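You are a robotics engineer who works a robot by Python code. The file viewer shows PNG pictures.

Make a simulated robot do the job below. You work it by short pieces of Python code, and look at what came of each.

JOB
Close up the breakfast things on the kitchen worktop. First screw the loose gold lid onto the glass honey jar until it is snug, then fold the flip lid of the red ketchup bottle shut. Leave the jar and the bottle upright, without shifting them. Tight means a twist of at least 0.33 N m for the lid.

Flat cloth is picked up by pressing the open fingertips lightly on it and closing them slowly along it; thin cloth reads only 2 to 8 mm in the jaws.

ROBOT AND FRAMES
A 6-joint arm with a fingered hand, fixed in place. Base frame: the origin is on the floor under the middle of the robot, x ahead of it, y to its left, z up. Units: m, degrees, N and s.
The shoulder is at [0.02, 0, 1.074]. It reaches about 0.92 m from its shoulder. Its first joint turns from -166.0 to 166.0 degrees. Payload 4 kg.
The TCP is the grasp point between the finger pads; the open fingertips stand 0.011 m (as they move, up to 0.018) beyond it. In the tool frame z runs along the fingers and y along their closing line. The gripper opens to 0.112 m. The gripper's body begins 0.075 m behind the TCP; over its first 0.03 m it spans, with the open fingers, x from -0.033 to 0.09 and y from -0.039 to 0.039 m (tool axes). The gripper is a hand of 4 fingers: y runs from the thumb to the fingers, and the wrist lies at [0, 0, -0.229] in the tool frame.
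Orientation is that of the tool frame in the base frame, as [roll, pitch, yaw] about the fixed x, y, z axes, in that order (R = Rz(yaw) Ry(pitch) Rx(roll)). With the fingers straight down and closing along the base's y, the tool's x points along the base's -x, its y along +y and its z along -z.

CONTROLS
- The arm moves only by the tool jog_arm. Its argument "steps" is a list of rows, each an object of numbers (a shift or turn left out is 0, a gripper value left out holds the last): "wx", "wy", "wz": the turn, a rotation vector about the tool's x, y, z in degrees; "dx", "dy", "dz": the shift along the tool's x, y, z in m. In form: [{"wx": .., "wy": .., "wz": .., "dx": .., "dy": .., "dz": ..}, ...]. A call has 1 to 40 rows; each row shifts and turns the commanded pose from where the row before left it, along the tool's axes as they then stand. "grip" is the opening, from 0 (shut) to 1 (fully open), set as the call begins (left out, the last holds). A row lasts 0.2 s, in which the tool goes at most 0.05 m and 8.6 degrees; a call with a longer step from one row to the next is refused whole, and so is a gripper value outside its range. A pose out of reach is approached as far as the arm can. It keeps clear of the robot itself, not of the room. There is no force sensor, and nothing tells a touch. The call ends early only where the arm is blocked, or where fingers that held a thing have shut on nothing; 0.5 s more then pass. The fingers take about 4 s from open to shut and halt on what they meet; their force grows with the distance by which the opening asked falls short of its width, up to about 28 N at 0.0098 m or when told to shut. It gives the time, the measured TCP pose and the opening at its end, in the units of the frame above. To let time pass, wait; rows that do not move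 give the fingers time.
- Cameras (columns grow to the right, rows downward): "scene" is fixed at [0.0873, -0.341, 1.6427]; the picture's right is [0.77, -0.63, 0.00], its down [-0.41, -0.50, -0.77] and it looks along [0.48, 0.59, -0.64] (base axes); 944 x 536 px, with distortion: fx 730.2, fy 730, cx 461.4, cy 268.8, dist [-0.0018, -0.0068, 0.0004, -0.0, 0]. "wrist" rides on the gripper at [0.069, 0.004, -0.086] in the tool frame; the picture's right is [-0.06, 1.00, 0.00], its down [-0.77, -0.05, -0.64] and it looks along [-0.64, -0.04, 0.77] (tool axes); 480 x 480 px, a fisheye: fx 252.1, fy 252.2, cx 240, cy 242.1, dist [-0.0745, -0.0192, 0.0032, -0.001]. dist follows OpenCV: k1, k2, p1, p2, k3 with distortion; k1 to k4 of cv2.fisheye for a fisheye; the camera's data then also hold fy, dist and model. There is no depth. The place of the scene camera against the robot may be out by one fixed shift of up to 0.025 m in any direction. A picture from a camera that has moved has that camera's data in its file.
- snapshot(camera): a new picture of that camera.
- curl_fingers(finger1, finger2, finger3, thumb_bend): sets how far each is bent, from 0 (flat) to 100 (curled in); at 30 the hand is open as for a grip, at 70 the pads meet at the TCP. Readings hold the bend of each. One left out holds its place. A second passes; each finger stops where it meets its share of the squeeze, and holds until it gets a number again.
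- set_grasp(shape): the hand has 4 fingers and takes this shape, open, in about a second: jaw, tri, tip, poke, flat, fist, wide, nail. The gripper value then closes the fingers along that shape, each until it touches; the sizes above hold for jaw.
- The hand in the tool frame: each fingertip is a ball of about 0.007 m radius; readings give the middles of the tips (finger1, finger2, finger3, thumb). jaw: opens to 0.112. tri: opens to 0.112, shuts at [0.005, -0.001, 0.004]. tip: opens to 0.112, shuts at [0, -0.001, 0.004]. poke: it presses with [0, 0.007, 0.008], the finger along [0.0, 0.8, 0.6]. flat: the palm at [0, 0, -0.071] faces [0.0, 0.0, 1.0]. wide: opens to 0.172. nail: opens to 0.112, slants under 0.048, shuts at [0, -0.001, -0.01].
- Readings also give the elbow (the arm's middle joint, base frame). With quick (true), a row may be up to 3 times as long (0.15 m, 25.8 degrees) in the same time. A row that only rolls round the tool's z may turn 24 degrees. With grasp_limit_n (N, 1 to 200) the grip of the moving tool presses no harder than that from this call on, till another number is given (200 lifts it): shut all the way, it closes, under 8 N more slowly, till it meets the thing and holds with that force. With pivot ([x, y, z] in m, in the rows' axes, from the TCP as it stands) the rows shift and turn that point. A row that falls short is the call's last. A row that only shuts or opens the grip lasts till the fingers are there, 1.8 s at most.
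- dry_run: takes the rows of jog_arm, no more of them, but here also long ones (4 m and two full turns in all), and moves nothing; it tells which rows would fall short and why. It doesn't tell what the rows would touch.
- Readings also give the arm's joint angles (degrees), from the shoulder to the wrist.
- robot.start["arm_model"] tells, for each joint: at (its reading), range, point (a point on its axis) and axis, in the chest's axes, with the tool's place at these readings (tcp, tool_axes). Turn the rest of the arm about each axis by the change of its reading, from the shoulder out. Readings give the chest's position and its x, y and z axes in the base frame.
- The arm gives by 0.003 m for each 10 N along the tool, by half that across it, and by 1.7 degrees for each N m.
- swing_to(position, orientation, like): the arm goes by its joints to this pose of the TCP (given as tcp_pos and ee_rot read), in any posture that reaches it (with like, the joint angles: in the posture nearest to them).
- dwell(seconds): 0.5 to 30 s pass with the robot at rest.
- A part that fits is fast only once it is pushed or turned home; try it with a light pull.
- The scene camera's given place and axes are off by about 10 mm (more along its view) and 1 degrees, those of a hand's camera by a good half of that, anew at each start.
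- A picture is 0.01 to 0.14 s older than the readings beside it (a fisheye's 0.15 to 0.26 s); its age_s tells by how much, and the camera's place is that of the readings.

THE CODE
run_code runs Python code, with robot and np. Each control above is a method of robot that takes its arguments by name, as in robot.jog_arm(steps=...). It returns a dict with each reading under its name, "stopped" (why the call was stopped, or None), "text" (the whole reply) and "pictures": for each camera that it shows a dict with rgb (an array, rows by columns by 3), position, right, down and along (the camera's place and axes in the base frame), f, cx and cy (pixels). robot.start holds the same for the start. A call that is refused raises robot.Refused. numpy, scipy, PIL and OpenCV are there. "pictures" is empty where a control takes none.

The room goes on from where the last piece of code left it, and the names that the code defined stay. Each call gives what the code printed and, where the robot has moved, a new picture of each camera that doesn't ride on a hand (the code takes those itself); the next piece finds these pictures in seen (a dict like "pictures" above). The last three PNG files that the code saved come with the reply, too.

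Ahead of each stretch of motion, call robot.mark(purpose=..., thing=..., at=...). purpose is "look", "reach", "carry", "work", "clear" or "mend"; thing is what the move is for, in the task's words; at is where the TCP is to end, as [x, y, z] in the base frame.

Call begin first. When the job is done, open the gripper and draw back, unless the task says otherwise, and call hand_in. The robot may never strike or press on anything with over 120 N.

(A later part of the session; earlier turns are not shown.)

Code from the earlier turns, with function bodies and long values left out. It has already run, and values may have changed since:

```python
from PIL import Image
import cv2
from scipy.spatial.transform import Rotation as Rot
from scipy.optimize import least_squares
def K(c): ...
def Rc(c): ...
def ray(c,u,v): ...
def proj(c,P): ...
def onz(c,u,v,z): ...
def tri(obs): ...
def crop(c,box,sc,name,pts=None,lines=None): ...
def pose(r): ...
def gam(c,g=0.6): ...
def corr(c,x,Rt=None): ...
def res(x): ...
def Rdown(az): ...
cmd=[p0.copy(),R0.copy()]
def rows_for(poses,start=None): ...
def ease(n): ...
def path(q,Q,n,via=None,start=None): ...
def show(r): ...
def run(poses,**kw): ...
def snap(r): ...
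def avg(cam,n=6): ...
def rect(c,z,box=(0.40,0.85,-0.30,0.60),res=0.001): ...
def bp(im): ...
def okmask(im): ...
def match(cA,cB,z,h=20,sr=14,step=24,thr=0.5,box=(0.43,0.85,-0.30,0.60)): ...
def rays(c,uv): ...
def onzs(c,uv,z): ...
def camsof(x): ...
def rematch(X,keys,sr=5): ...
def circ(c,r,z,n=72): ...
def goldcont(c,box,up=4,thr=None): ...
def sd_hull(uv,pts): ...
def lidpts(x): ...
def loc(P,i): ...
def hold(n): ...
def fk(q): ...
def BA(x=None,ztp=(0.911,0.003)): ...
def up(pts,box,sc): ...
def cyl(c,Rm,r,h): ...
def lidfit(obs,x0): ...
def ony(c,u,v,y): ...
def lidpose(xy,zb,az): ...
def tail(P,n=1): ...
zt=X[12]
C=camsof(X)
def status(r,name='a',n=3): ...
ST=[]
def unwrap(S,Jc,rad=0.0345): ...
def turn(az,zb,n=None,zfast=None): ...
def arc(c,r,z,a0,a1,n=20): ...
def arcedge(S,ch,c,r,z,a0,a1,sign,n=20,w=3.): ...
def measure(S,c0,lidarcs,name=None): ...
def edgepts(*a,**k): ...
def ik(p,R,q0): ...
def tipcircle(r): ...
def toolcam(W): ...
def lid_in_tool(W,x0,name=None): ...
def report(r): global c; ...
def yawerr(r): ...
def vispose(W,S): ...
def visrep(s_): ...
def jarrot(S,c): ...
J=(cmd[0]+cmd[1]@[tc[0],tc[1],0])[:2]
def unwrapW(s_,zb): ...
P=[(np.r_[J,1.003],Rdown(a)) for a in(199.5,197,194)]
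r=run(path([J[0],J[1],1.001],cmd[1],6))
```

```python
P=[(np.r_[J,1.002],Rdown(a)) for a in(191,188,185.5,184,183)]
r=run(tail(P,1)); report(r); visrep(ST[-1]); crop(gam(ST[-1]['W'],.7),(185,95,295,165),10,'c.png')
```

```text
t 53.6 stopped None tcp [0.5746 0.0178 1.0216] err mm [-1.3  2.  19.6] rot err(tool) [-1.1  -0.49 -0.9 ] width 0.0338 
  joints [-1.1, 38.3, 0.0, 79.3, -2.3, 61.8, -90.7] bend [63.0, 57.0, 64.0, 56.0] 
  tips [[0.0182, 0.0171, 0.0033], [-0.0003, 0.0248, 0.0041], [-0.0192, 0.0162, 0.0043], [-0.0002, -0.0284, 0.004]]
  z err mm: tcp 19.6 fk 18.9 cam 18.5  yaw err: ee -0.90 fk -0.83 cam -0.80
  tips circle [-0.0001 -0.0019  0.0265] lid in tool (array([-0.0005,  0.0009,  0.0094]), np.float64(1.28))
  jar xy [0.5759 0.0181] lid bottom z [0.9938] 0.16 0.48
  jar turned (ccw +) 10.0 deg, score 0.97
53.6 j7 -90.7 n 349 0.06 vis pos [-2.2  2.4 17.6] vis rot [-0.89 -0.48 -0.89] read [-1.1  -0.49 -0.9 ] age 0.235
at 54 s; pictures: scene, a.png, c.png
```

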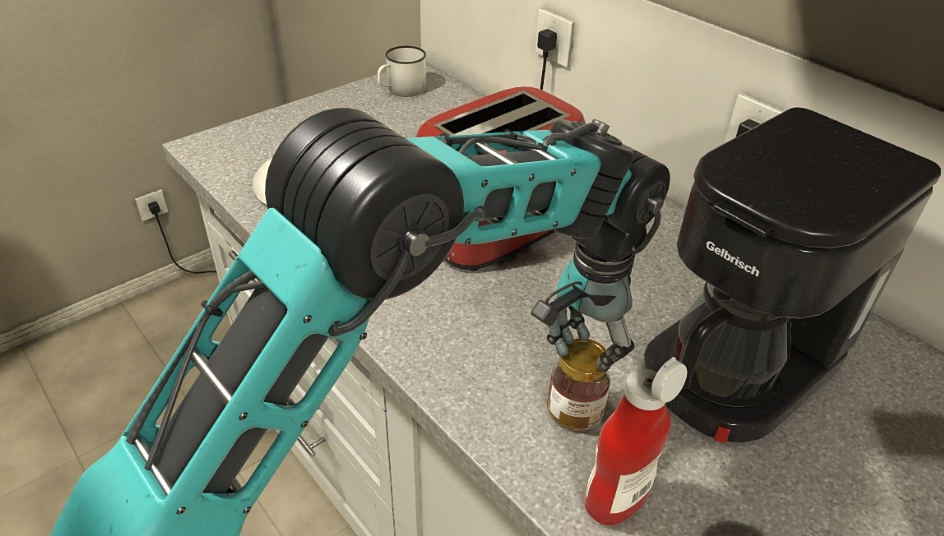

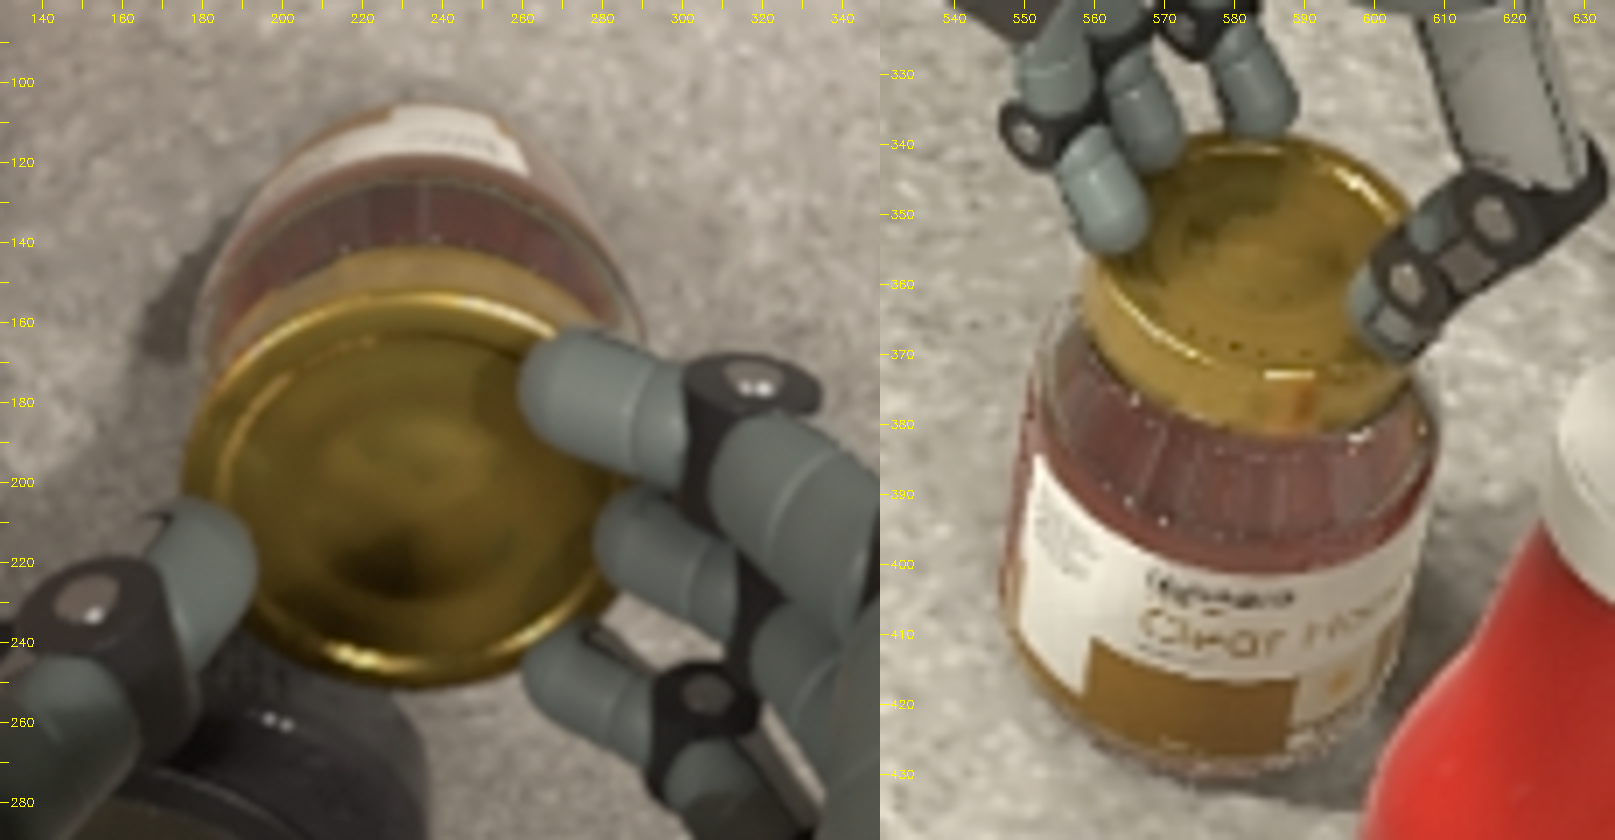

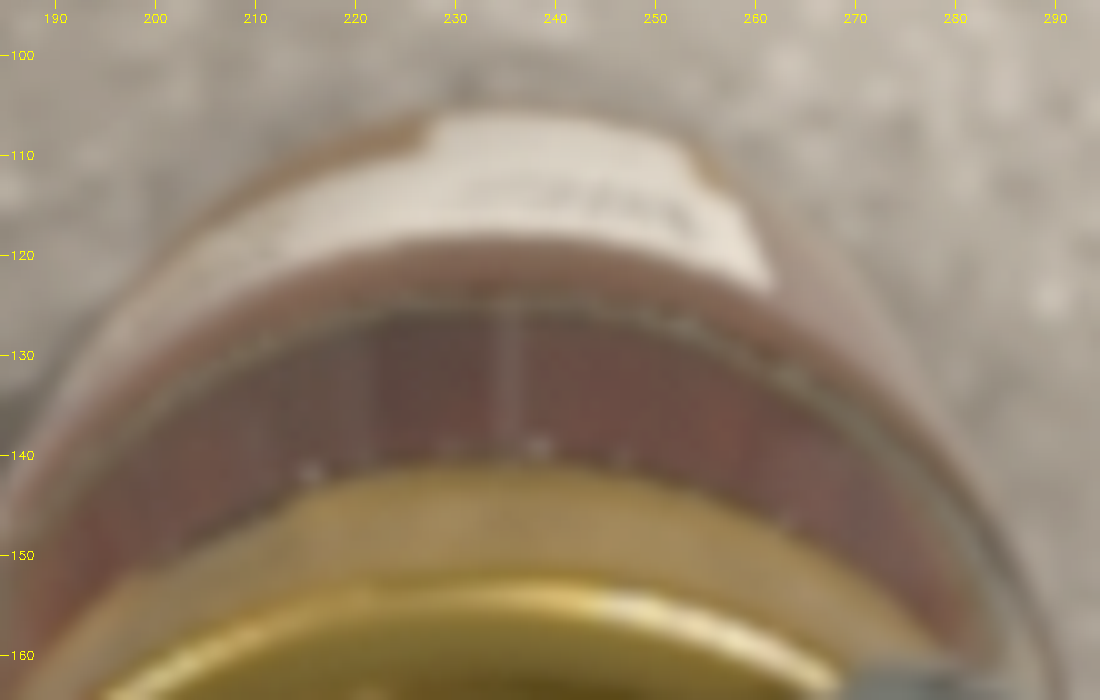

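```python
robot.mark(purpose='clear',thing='gold lid',at=[float(J[0]),float(J[1]),1.06])
r=run([(np.r_[J,z],cmd[1]) for z in(1.007,1.014,1.022,1.033,1.048,1.06)]); report(r)
Sk=dict(C['S']); Sk['rgb']=avg('scene',8)['rgb']
def st(c,lo,hi):
    d=dict(c); d['rgb']=np.clip((c['rgb'].astype(float)-lo)*255/(hi-lo),0,255).astype(np.uint8); return d
crop(st(Sk,60,255),(615,348,697,420),14,'b.png')
crop(st(C[0],50,240),(125,245,180,300),18,'c.png')
```

```text
t 55.2 stopped None tcp [0.5755 0.0167 1.0602] err mm [-0.4  0.9  0.2] rot err(tool) [-0.  -0.1 -0.1] width 0.0365 
  joints [-1.7, 36.6, 0.0, 74.8, 0.1, 68.7, -91.5] bend [61.0, 56.0, 64.0, 56.0] 
  tips [[0.0182, 0.021, 0.0033], [0.0, 0.0271, 0.004], [-0.0192, 0.0162, 0.0043], [-0.0002, -0.0284, 0.004]]
  z err mm: tcp 0.2 fk 0.1 cam 0.8  yaw err: ee -0.10 fk -0.10 cam -0.15
  tips circle [ 0.002  -0.0009  0.0275] lid in tool (array([0.0054, 0.0032, 0.0064]), np.float64(1.6))
  jar xy [0.5756 0.018 ] lid bottom z [0.9945] 0.14 0.12
  jar turned (ccw +) 10.5 deg, score 0.97
at 55 s; pictures: scene, a.png, b.png, c.png
```

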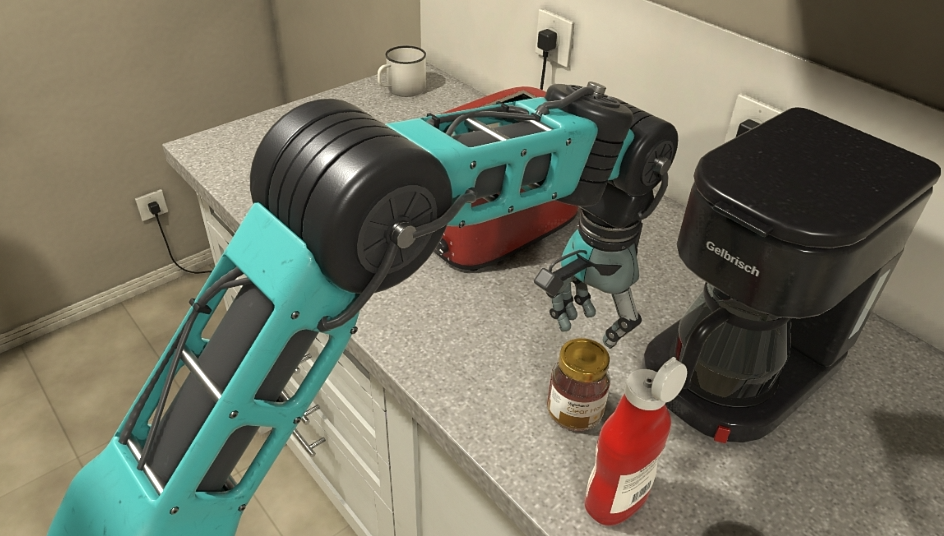

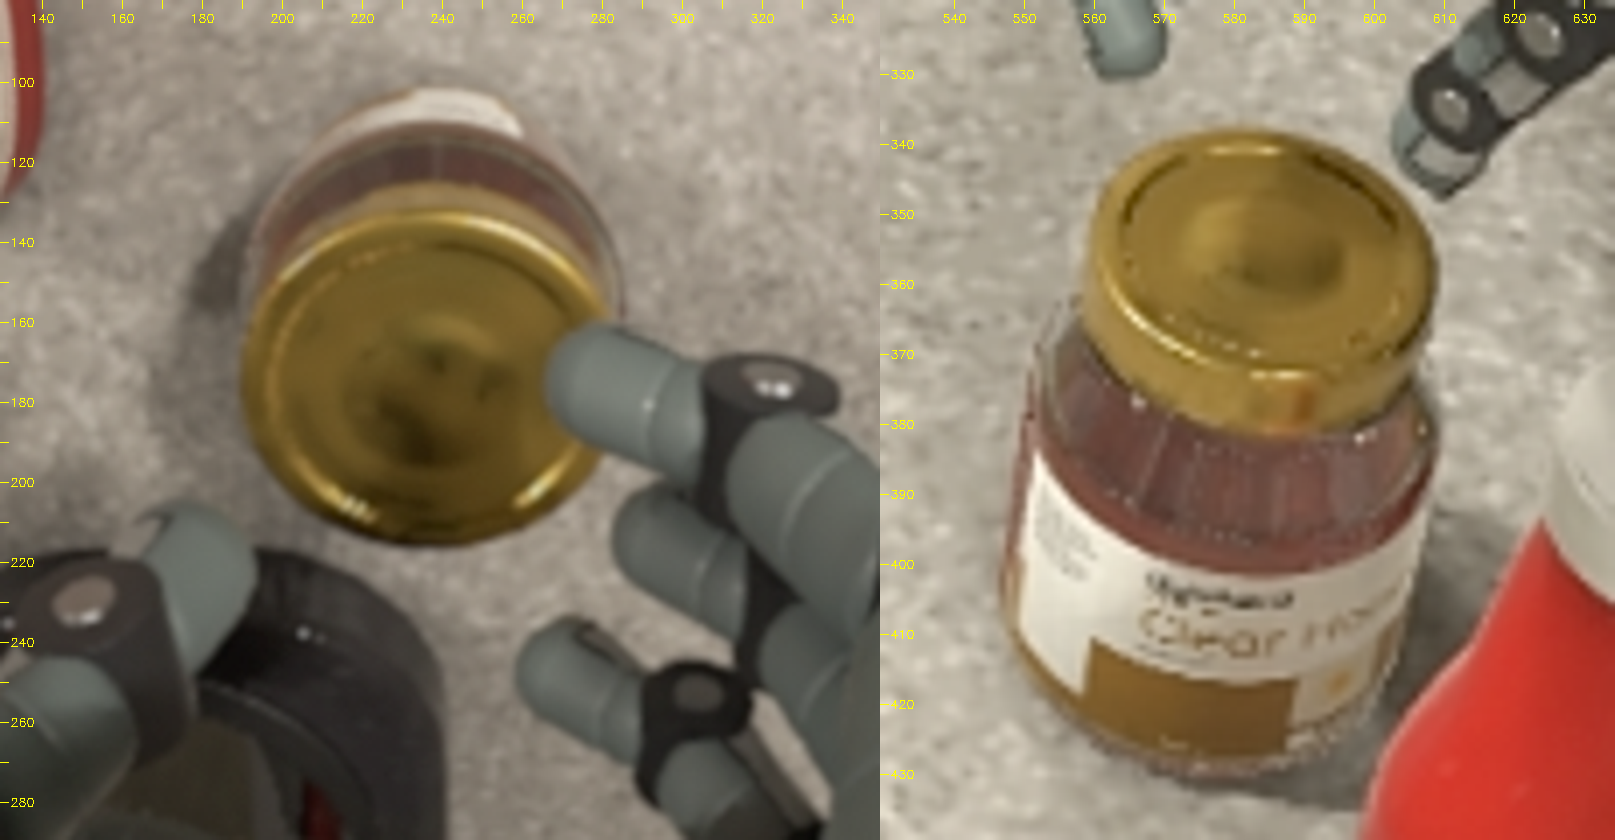

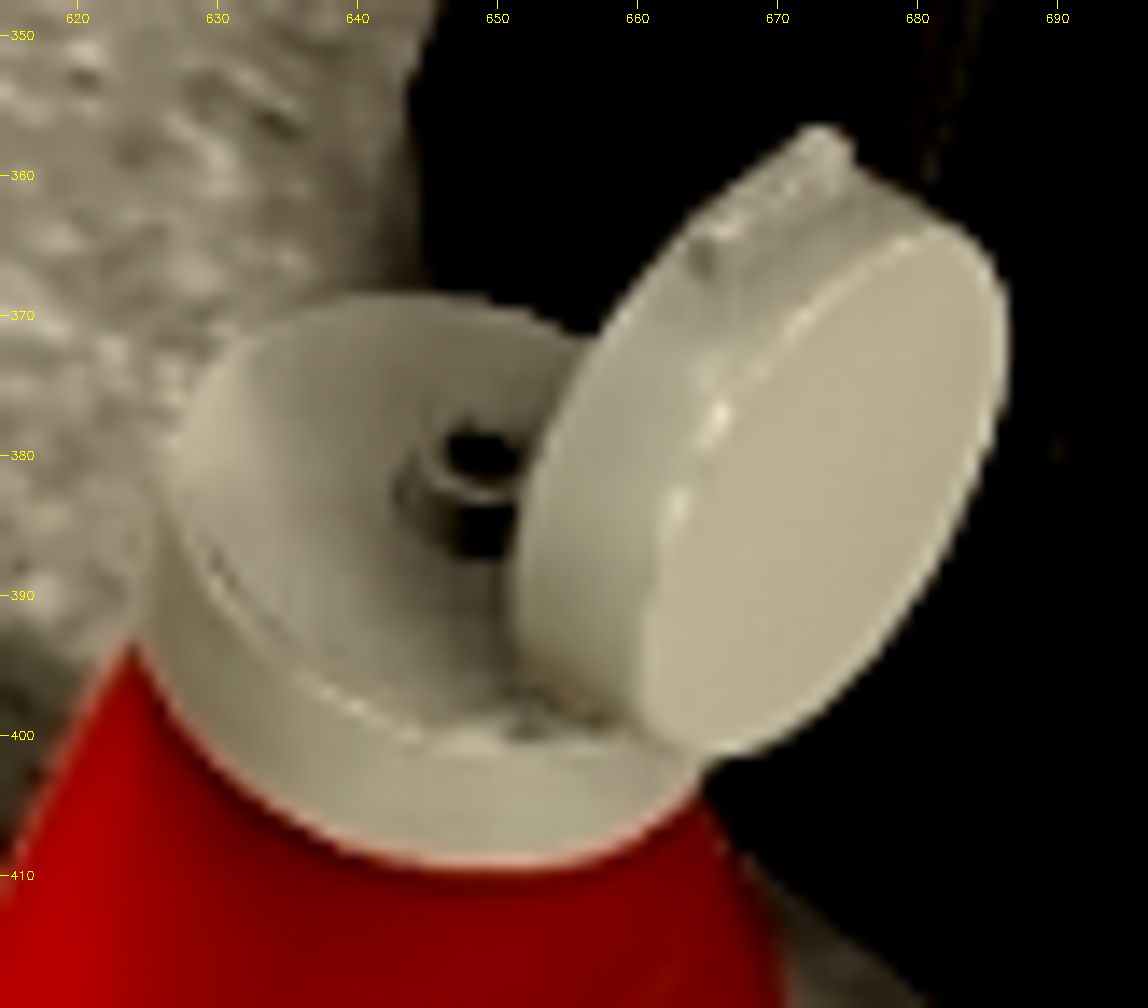

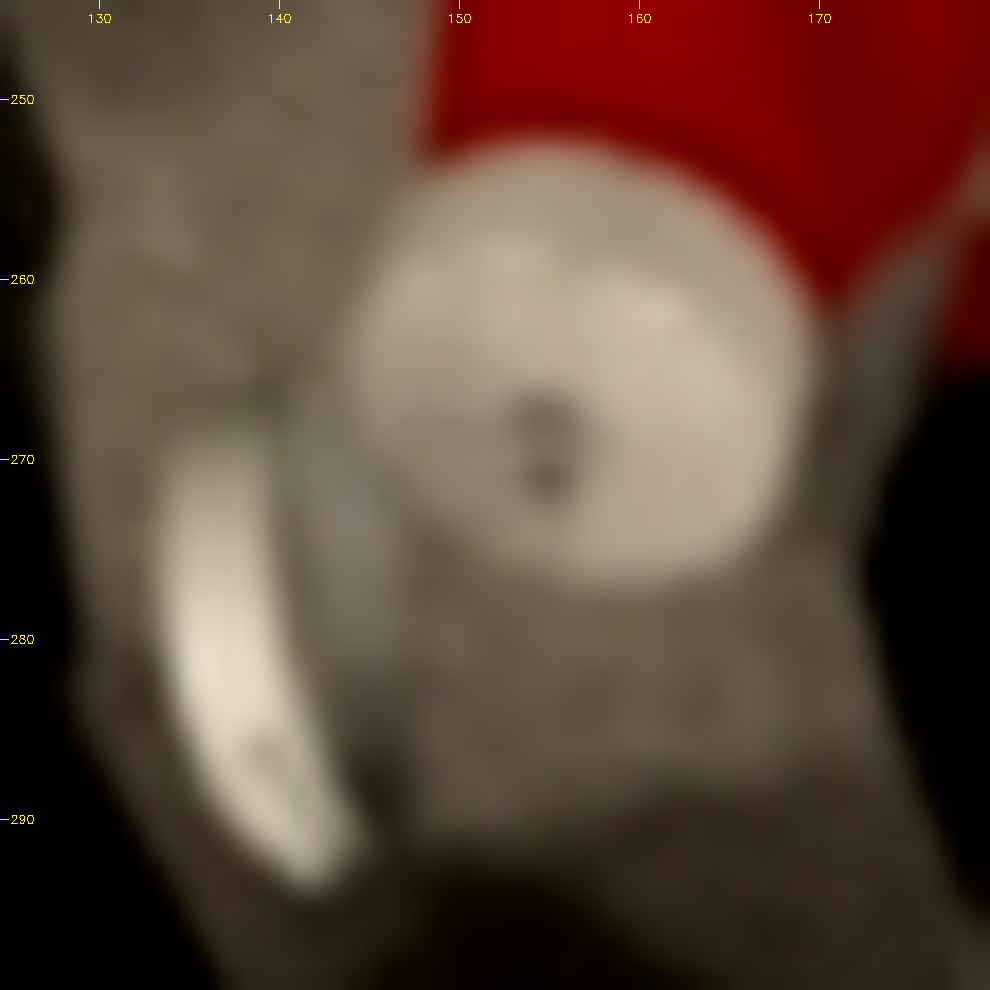

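```python
bS=np.array((615,348,697,420)); bW=np.array((125,245,180,300))
obs=[(C['S'],'bt',up([(560,328),(480,298),(380,292),(280,320),(200,385),(165,470),(210,575),(300,672),(400,732),(480,745)],bS,14)),
(C['S'],'bb',up([(140,650),(200,745),(300,822),(420,865),(540,870),(640,840),(695,795)],bS,14)),
(C['S'],'ft',up([(930,230),(980,255),(1010,350),(975,500),(890,640),(790,730),(715,757),(660,738),(642,670),(678,510),(720,412),(810,305)],bS,14)),
(C['S'],'fb',up([(670,245),(600,335),(545,440),(513,560),(512,650)],bS,14)),
(C[0],'bt',up([(800,430),(770,535),(700,580),(600,590),(480,555),(390,480),(350,390)],bW,18)),
(C[0],'bb',up([(430,165),(550,135),(680,168),(770,240),(815,320)],bW,18)),
(C[0],'ft',up([(165,480),(158,620),(175,730),(215,820),(280,875)],bW,18)),
(C[0],'fb',up([(268,480),(278,620),(310,730)],bW,18))]
def capmodel(x,th=None):
    cx,cy,zt_,R,hb,t,psi,th0,ho,hz=x; th=th0 if th is None else th
    f=np.array([np.cos(psi),np.sin(psi),0]); up_=np.array([0,0,1.]); ax=np.cross(f,up_)
    H=np.array([cx,cy,zt_+hz])-f*(R+ho); Q=Rot.from_rotvec(ax*th).as_matrix()
    return dict(bt=circ((cx,cy),R,zt_,120),bb=circ((cx,cy),R,zt_-hb,120),fb=(circ((cx,cy),R,zt_,120)-H)@Q.T+H,ft=(circ((cx,cy),R-.0005,zt_+t,120)-H)@Q.T+H,H=H,f=f)
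def capres(x,obs):
    m=capmodel(x); return np.concatenate([sd_hull(proj(c_,m[k]),v) for c_,k,v in obs]+[x[8:]/.002])
o=least_squares(capres,[.52,-.097,1.104,.02,.012,.01,np.radians(90),np.radians(90),0,0],x_scale=[.001]*6+[.02,.02,.001,.001],args=(obs,)); KX=o.x
print(KX,np.degrees(KX[6:8]),np.abs(o.fun).mean()); m=capmodel(KX); print(m['H'],m['f'])
crop(Sk,(570,345,700,535),6,'a.png',lines=[proj(C['S'],m[k]) for k in('bt','bb','fb','ft')]+[proj(C['S'],circ(KX,.02,zt))])
crop(gam(C[1]),(0,150,110,290),7,'b.png',lines=[proj(C[1],m[k][::3]) for k in('bt','bb','fb','ft')])
ims=[rect(c_,zt,(0.45,0.60,-0.17,-0.02),0.0004)[0].copy() for c_ in(Sk,C[0],C[1],C[6])]
for im in ims: cv2.circle(im,(int((KX[1]+.17)/.0004),int((KX[0]-.45)/.0004)),50,(0,255,255),1)
Image.fromarray(np.hstack(ims)).save('c.png')
```

```text
[ 0.5203 -0.0983  1.1022  0.02    0.0136  0.0099  1.5676  1.4106  0.0002  0.0023] [89.8151 80.822 ] 0.34926356762302113
[ 0.5202 -0.1185  1.1045] [0.0032 1.     0.    ]
at 55 s; pictures: a.png, b.png, c.png
```

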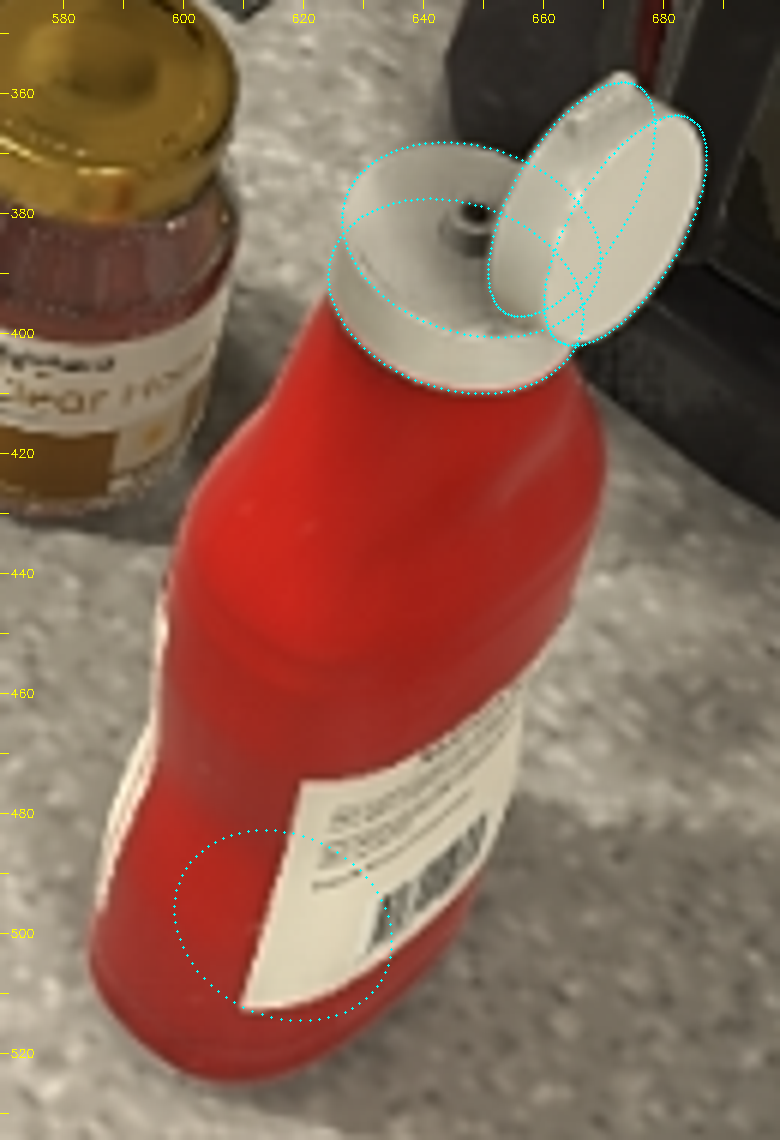

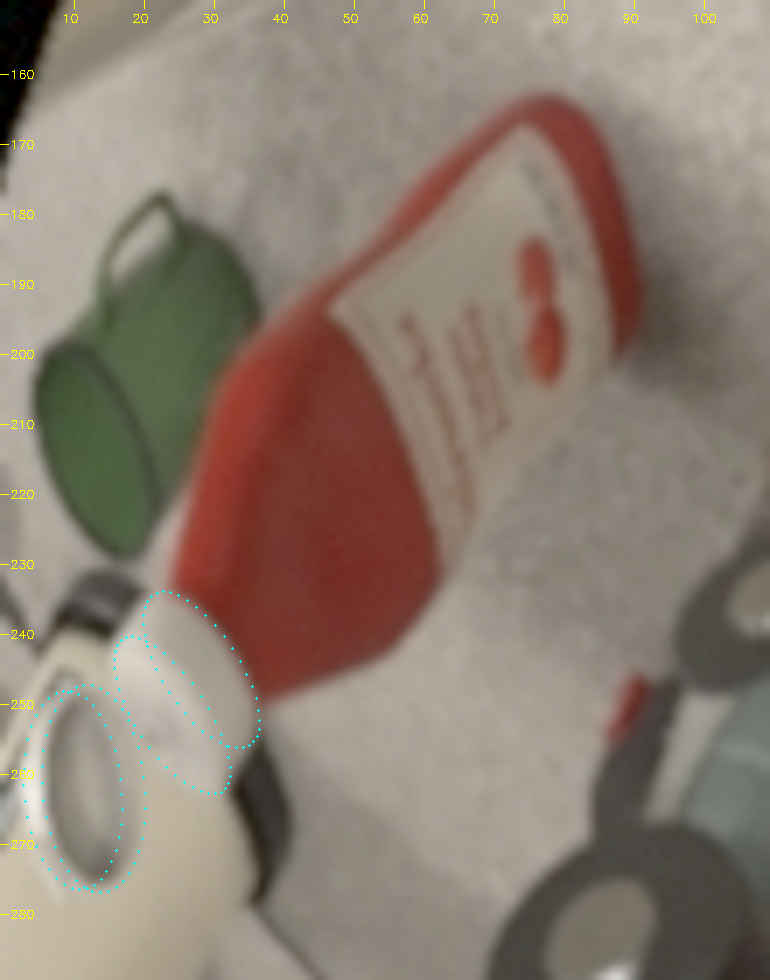

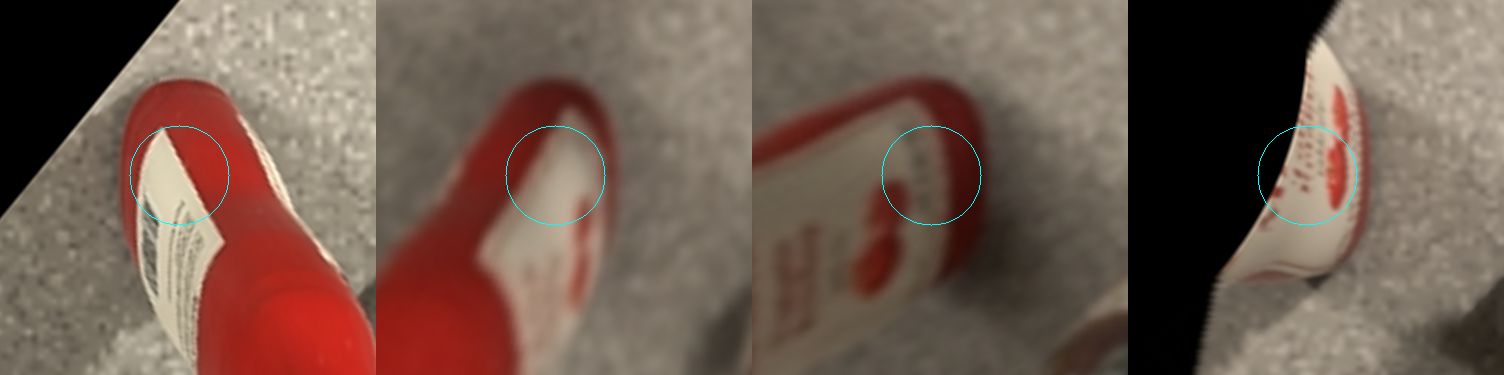

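```python
OFF=np.array([0.001,-0.0012,0.002])
def bez(P,Q,n):
    P=[np.array(p,float) for p in P]; w=Rot.from_matrix(cmd[1].T@Q).as_rotvec()
    return [((1-s)**3*P[0]+3*s*(1-s)**2*P[1]+3*s*s*(1-s)*P[2]+s**3*P[3],cmd[1]@Rot.from_rotvec(w*s).as_matrix()) for s in ease(n)]
CP=[cmd[0],(0.567,0.005,1.19),(0.5213,-0.108,1.225),(0.5213,-0.110,1.158)]
cap=np.vstack([m[k] for k in('bt','bb','fb','ft')])+OFF
tp=np.array([[.019,.03,.004],[0,.03,.004],[-.019,.03,.004],[0,-.031,.003]])
print('min clearance',min(np.linalg.norm((p+tp@R.T)[:,None]-cap,axis=2).min() for p,R in bez(CP,Rdown(180),80))-.007)
robot.mark(purpose='reach',thing='flip lid of the ketchup bottle',at=[0.5213,-0.102,1.144])
r=run(tail(bez(CP,Rdown(180),12),2),grip=0.42)
Wk=avg('wrist',4); Sk2=dict(C['S']); Sk2['rgb']=avg('scene',4)['rgb']
crop(Wk,(0,0,480,480),2,'a.png'); crop(Sk2,(600,300,740,430),7,'b.png')
```

```text
min clearance 0.014759970154478608
t 58.1 stopped None tcp [ 0.521  -0.1104  1.1587] err mm [-0.3 -0.4  0.7] rot err(tool) [ 0.2  0.2 -0. ] width 0.0467 
  joints [12.2, 27.1, 0.0, 73.0, 1.2, 80.0, -103.4] bend [53.0, 54.0, 54.0, 53.0] 
  tips [[0.0195, 0.0301, 0.0038], [0.0, 0.0299, 0.0039], [-0.0191, 0.0297, 0.0043], [0.0001, -0.0303, 0.0024]]
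at 58 s; pictures: scene, a.png, b.png
```

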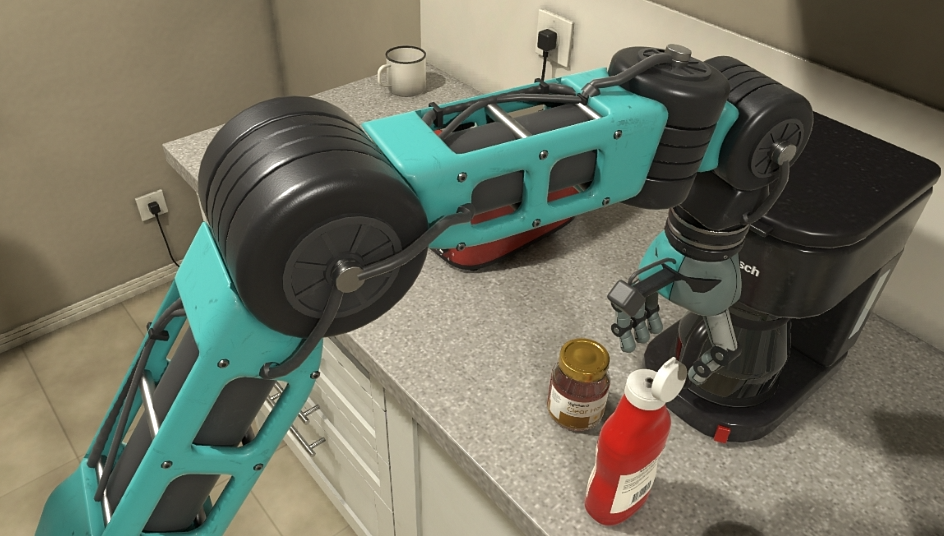

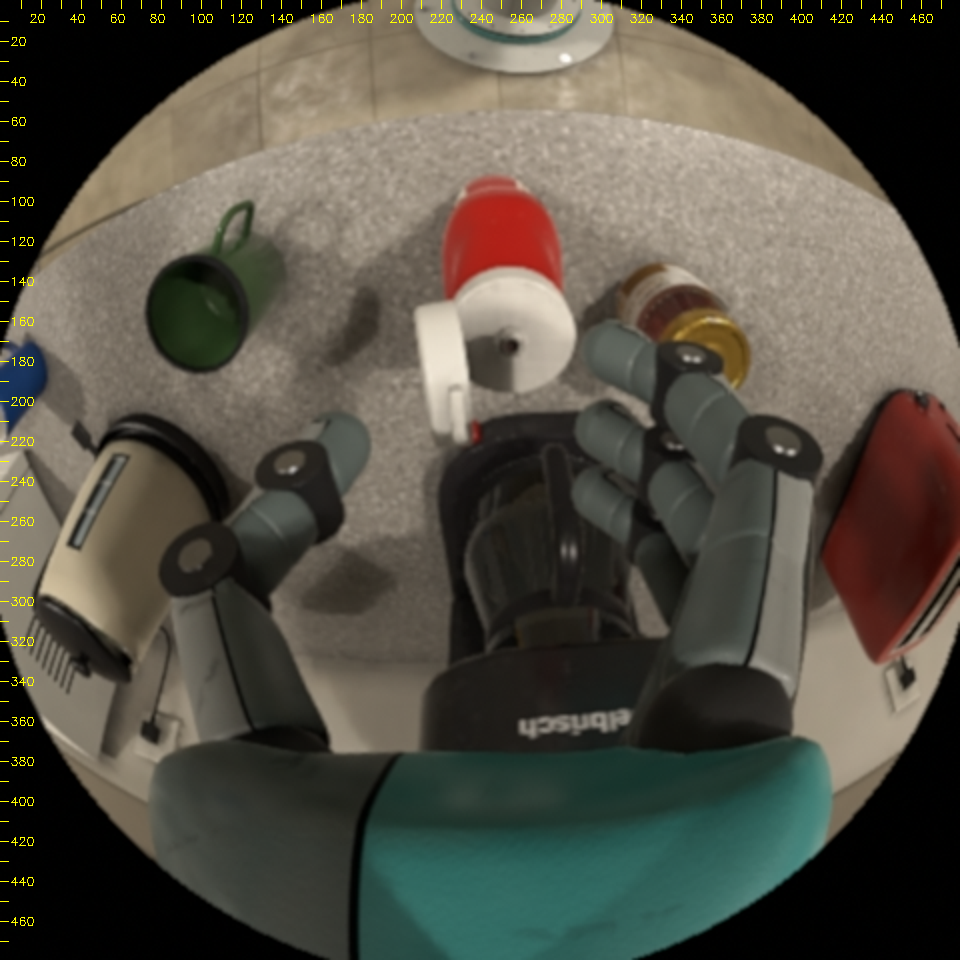

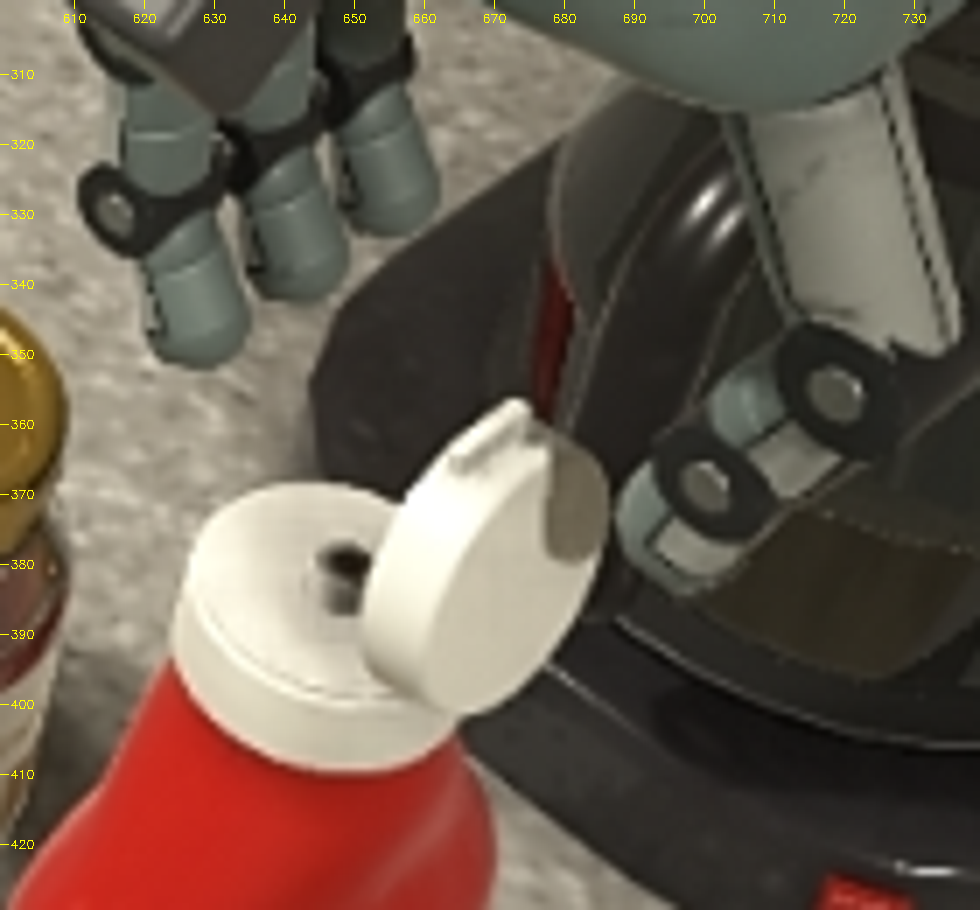

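```python
p,R=pose(r); pv,Rv,n,e=vispose(Wk,None); print(p,pv,n,e)
def camat(W,p,R):
    c_=toolcam(W); M_=R@Rc(c_); c_['position']=p+R@c_['position']; c_['right'],c_['down'],c_['along']=M_.T; return c_
Ck=camat(Wk,pv,Rv)
tipsw=pv+np.array(r['fingertips'])@Rv.T
crop(Ck,(150,120,320,250),7,'a.png',pts=proj(Ck,tipsw),lines=[proj(Ck,m[k]) for k in('bt','bb','fb','ft')])
print('thumb seen',tri([(C['S'],695.5,375.5),(Ck,169.5,221.5)])[0],'read',p+R@r['fingertips'][3])
print('f2 seen',tri([(C['S'],642,335.5),(Ck,301,213)])[0],'read',p+R@r['fingertips'][1])
print('nozzle',tri([(C['S'],648.7,379.8),(Ck,255,172)]))
```

```text
[ 0.521  -0.1104  1.1587] [ 0.5191 -0.11    1.1572] 416 0.035962025734491476
thumb seen [ 0.5204 -0.1401  1.1518] read [ 0.5209 -0.1407  1.1564]
f2 seen [ 0.5201 -0.0799  1.1529] read [ 0.521  -0.0805  1.1547]
nozzle (array([ 0.5187, -0.0986,  1.1096]), [array([-0.2,  0. ]), array([-0.2,  0.2])])
at 58 s; pictures: a.png
```

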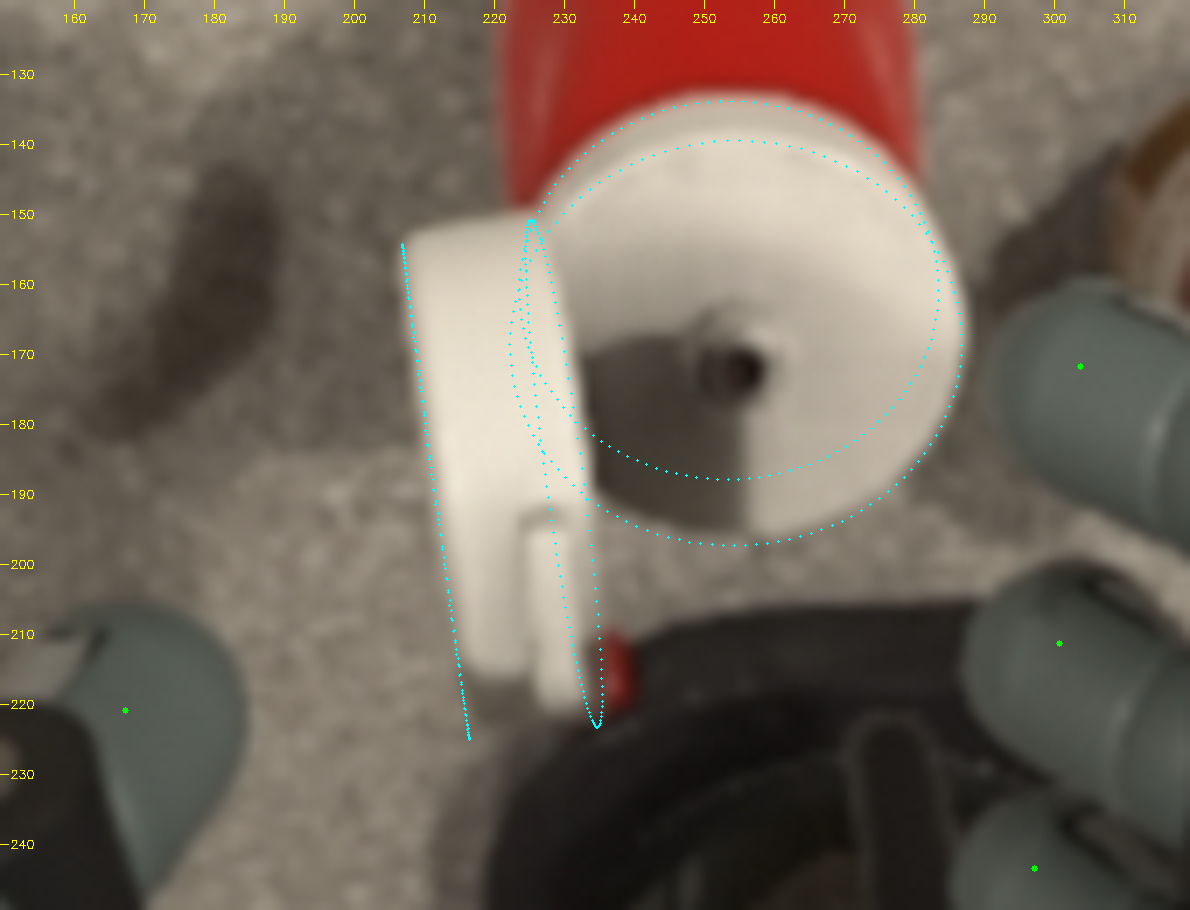

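```python
bK=np.array((150,120,320,250))
obs2=obs+[(Ck,'bt',up([(968,320),(940,440),(860,510),(750,535),(650,517),(930,225),(850,162),(740,135),(630,160)],bK,7)),(Ck,'bb',up([(560,160),(630,110),(730,90),(830,110),(900,165)],bK,7)),(Ck,'ft',up([(403,240),(420,400),(445,560),(468,672)],bK,7)),(Ck,'fb',up([(533,210),(570,300),(592,450)],bK,7))]
o=least_squares(capres,KX,x_scale=[.001]*6+[.02,.02,.001,.001],args=(obs2,)); KX=o.x; m=capmodel(KX); print(KX,np.degrees(KX[6:8]),np.abs(o.fun).mean(),m['H'])
OFF=np.array([0.0012,-0.0005,0.002]); TH=np.array([0,-0.0305,0.003]); RK=Rdown(180)
H=m['H']+OFF; H[0]=KX[0]+OFF[0]; nn=KX[5]-KX[9]+0.007
def thumb_at(th,a):
    t=np.radians(th); return H+a*np.array([0,np.cos(t),np.sin(t)])+nn*np.array([0,-np.sin(t),np.cos(t)])-RK@TH,RK
a_of=lambda th:0.0255+0.0085*th/81
P=path(thumb_at(90,0.0345)[0],RK,3,via=cmd[0]+[0,0,-0.017])+[thumb_at(t,a_of(t)) for t in(83,76,68,60,52,44,36,28,21,15)]
print(np.array([p for p,_ in P]))
robot.mark(purpose='work',thing='flip lid of the ketchup bottle',at=list(map(float,thumb_at(0,a_of(0))[0])))
def kpics():
    global Wk,Sk2
    Wk=avg('wrist',4); Sk2=dict(C['S']); Sk2['rgb']=avg('scene',4)['rgb']
    crop(Wk,(110,70,330,290),5,'a.png'); crop(Sk2,(560,330,720,535),6,'b.png')
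r=run(tail(P)); kpics()
```

```text
[ 0.5195 -0.0981  1.1026  0.02    0.0138  0.0103  1.5839  1.399  -0.0002  0.0021] [90.7493 80.1547] 0.49603467790973454 [ 0.5198 -0.1179  1.1047]
[[ 0.5213 -0.1094  1.1499]
 [ 0.521  -0.1065  1.1441]
 [ 0.5207 -0.1031  1.1442]
 [ 0.5207 -0.0988  1.1456]
 [ 0.5207 -0.0946  1.1459]
 [ 0.5207 -0.0898  1.1457]
 [ 0.5207 -0.0852  1.1449]
 [ 0.5207 -0.0808  1.1435]
 [ 0.5207 -0.0768  1.1416]
 [ 0.5207 -0.0731  1.1393]
 [ 0.5207 -0.0699  1.1366]
 [ 0.5207 -0.0675  1.1339]
 [ 0.5207 -0.0657  1.1315]]
t 61.0 stopped None tcp [ 0.5217 -0.0657  1.1317] err mm [ 1.  -0.   0.2] rot err(tool) [ 0.2  0.2 -0. ] width 0.0469 
  joints [7.2, 26.2, 0.0, 79.4, 0.8, 74.5, -98.1] bend [53.0, 54.0, 54.0, 53.0] 
  tips [[0.0195, 0.0301, 0.0038], [0.0, 0.0299, 0.0039], [-0.0191, 0.0297, 0.0043], [0.0002, -0.0321, 0.0032]]
at 61 s; pictures: scene, a.png, b.png
```

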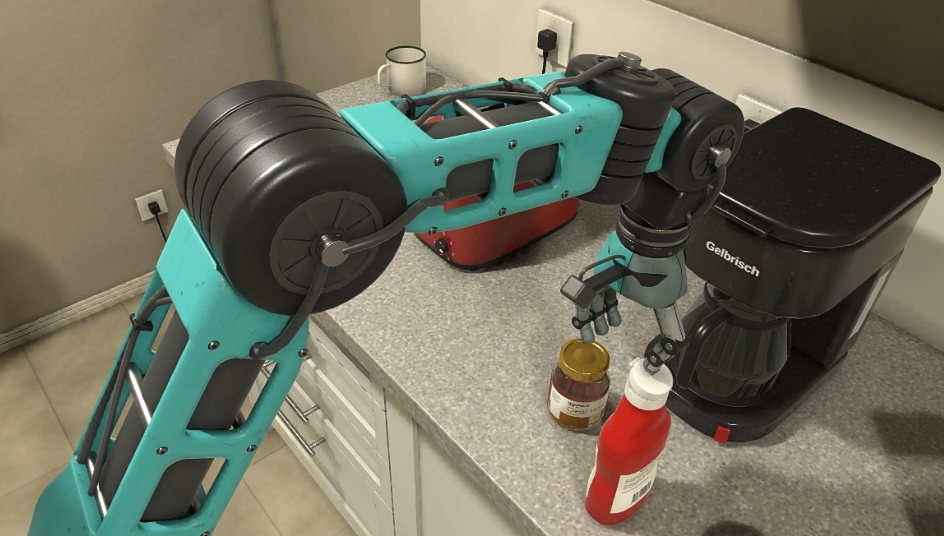

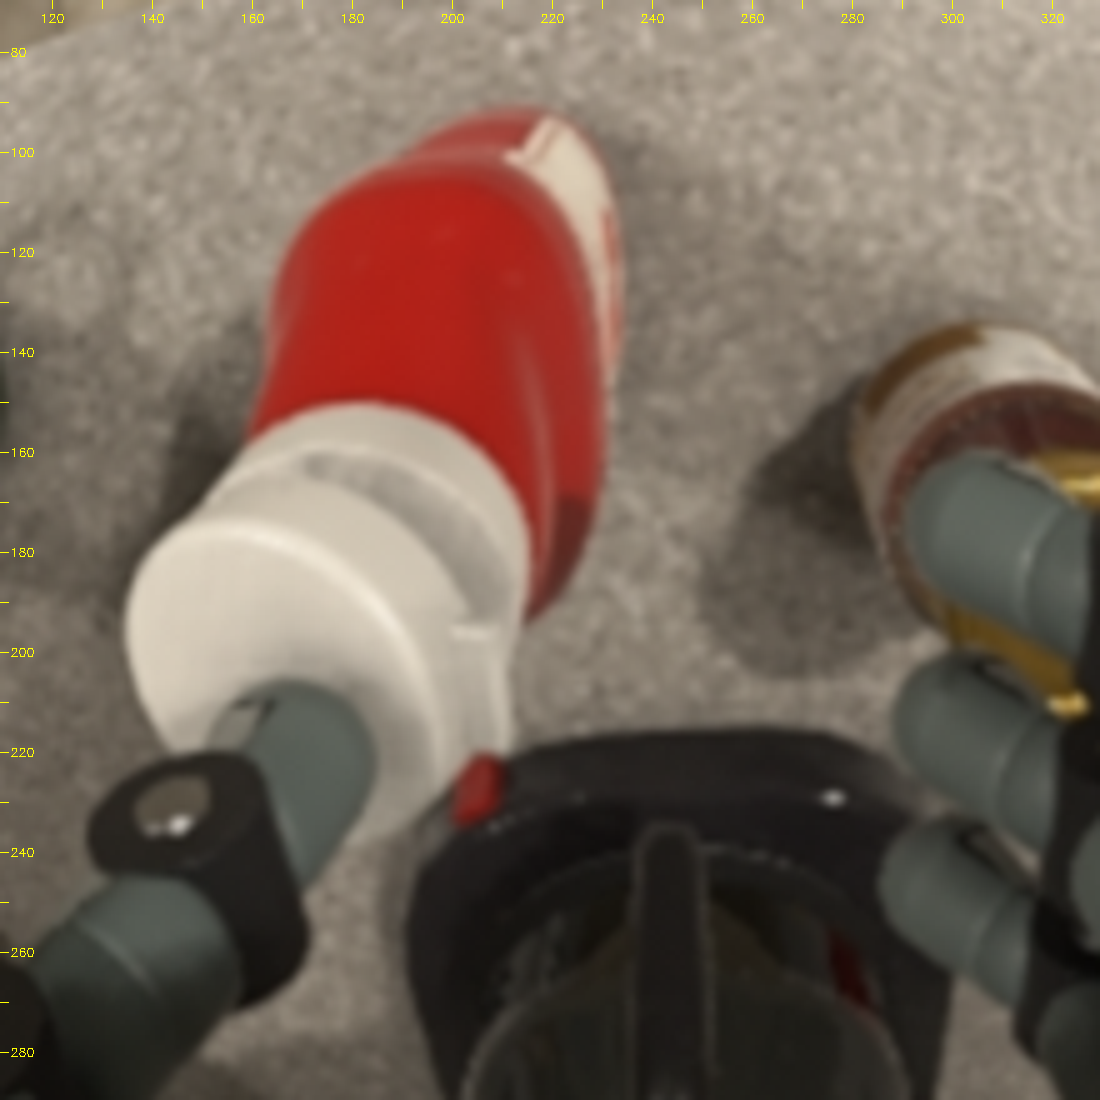

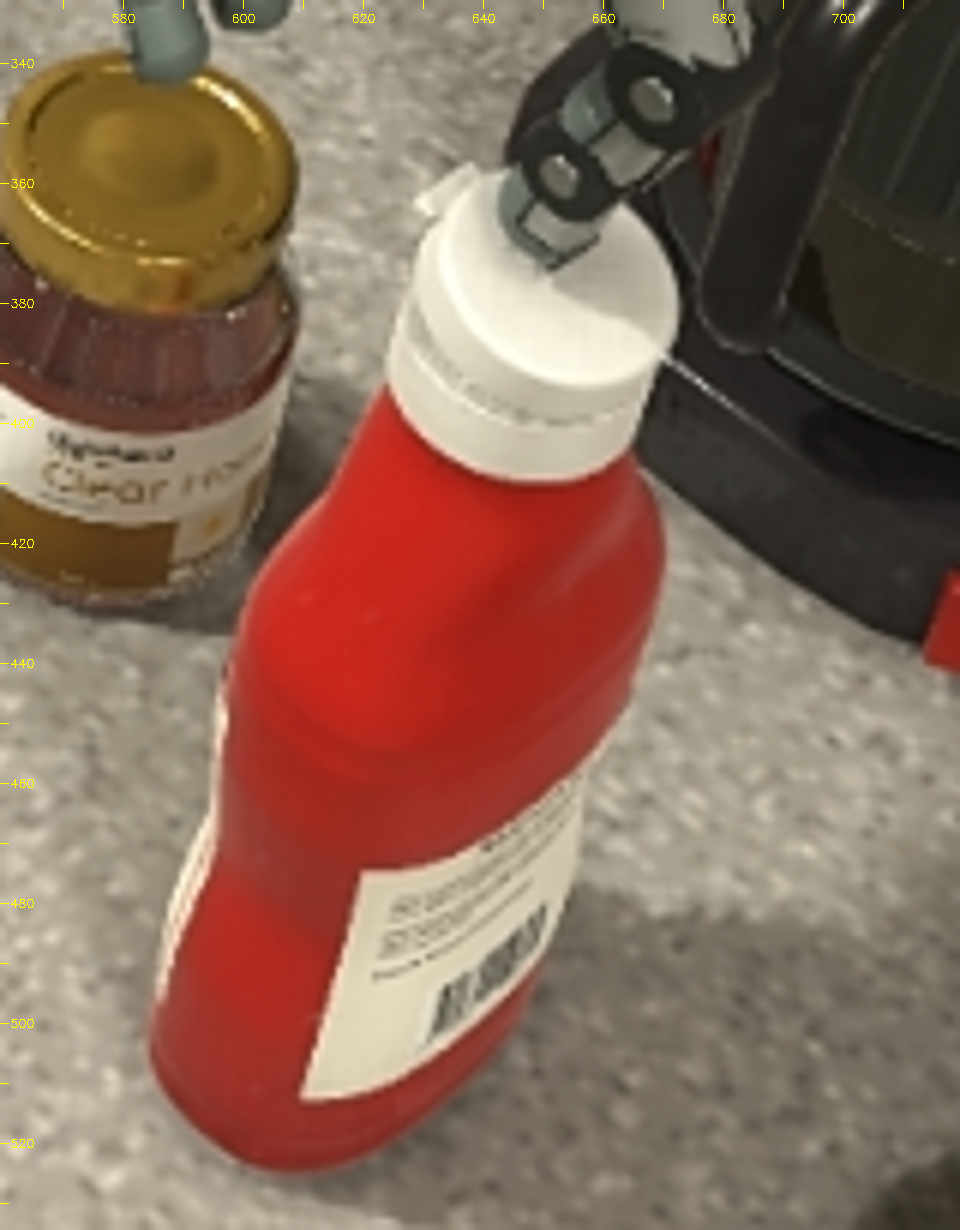

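```python
q0=thumb_at(0,a_of(0))[0]; print(q0)
P=[thumb_at(t,a_of(t)) for t in(10,5,0)]+[(q0-[0,0,d],RK) for d in(.0025,.005,.007)]
r=run(tail(P)); kpics()
```

```text
[ 0.5207 -0.0624  1.125 ]
t 62.5 stopped None tcp [ 0.521  -0.0622  1.1258] err mm [0.3 0.2 7.8] rot err(tool) [1.  0.  0.1] width 0.0478 
  joints [6.1, 26.2, 0.0, 80.8, 3.1, 72.7, -99.1] bend [53.0, 54.0, 54.0, 52.0] 
  tips [[0.0195, 0.0301, 0.0038], [0.0, 0.0299, 0.0039], [-0.0191, 0.0297, 0.0043], [-0.0005, -0.0323, 0.0019]]
at 63 s; pictures: scene, a.png, b.png
```

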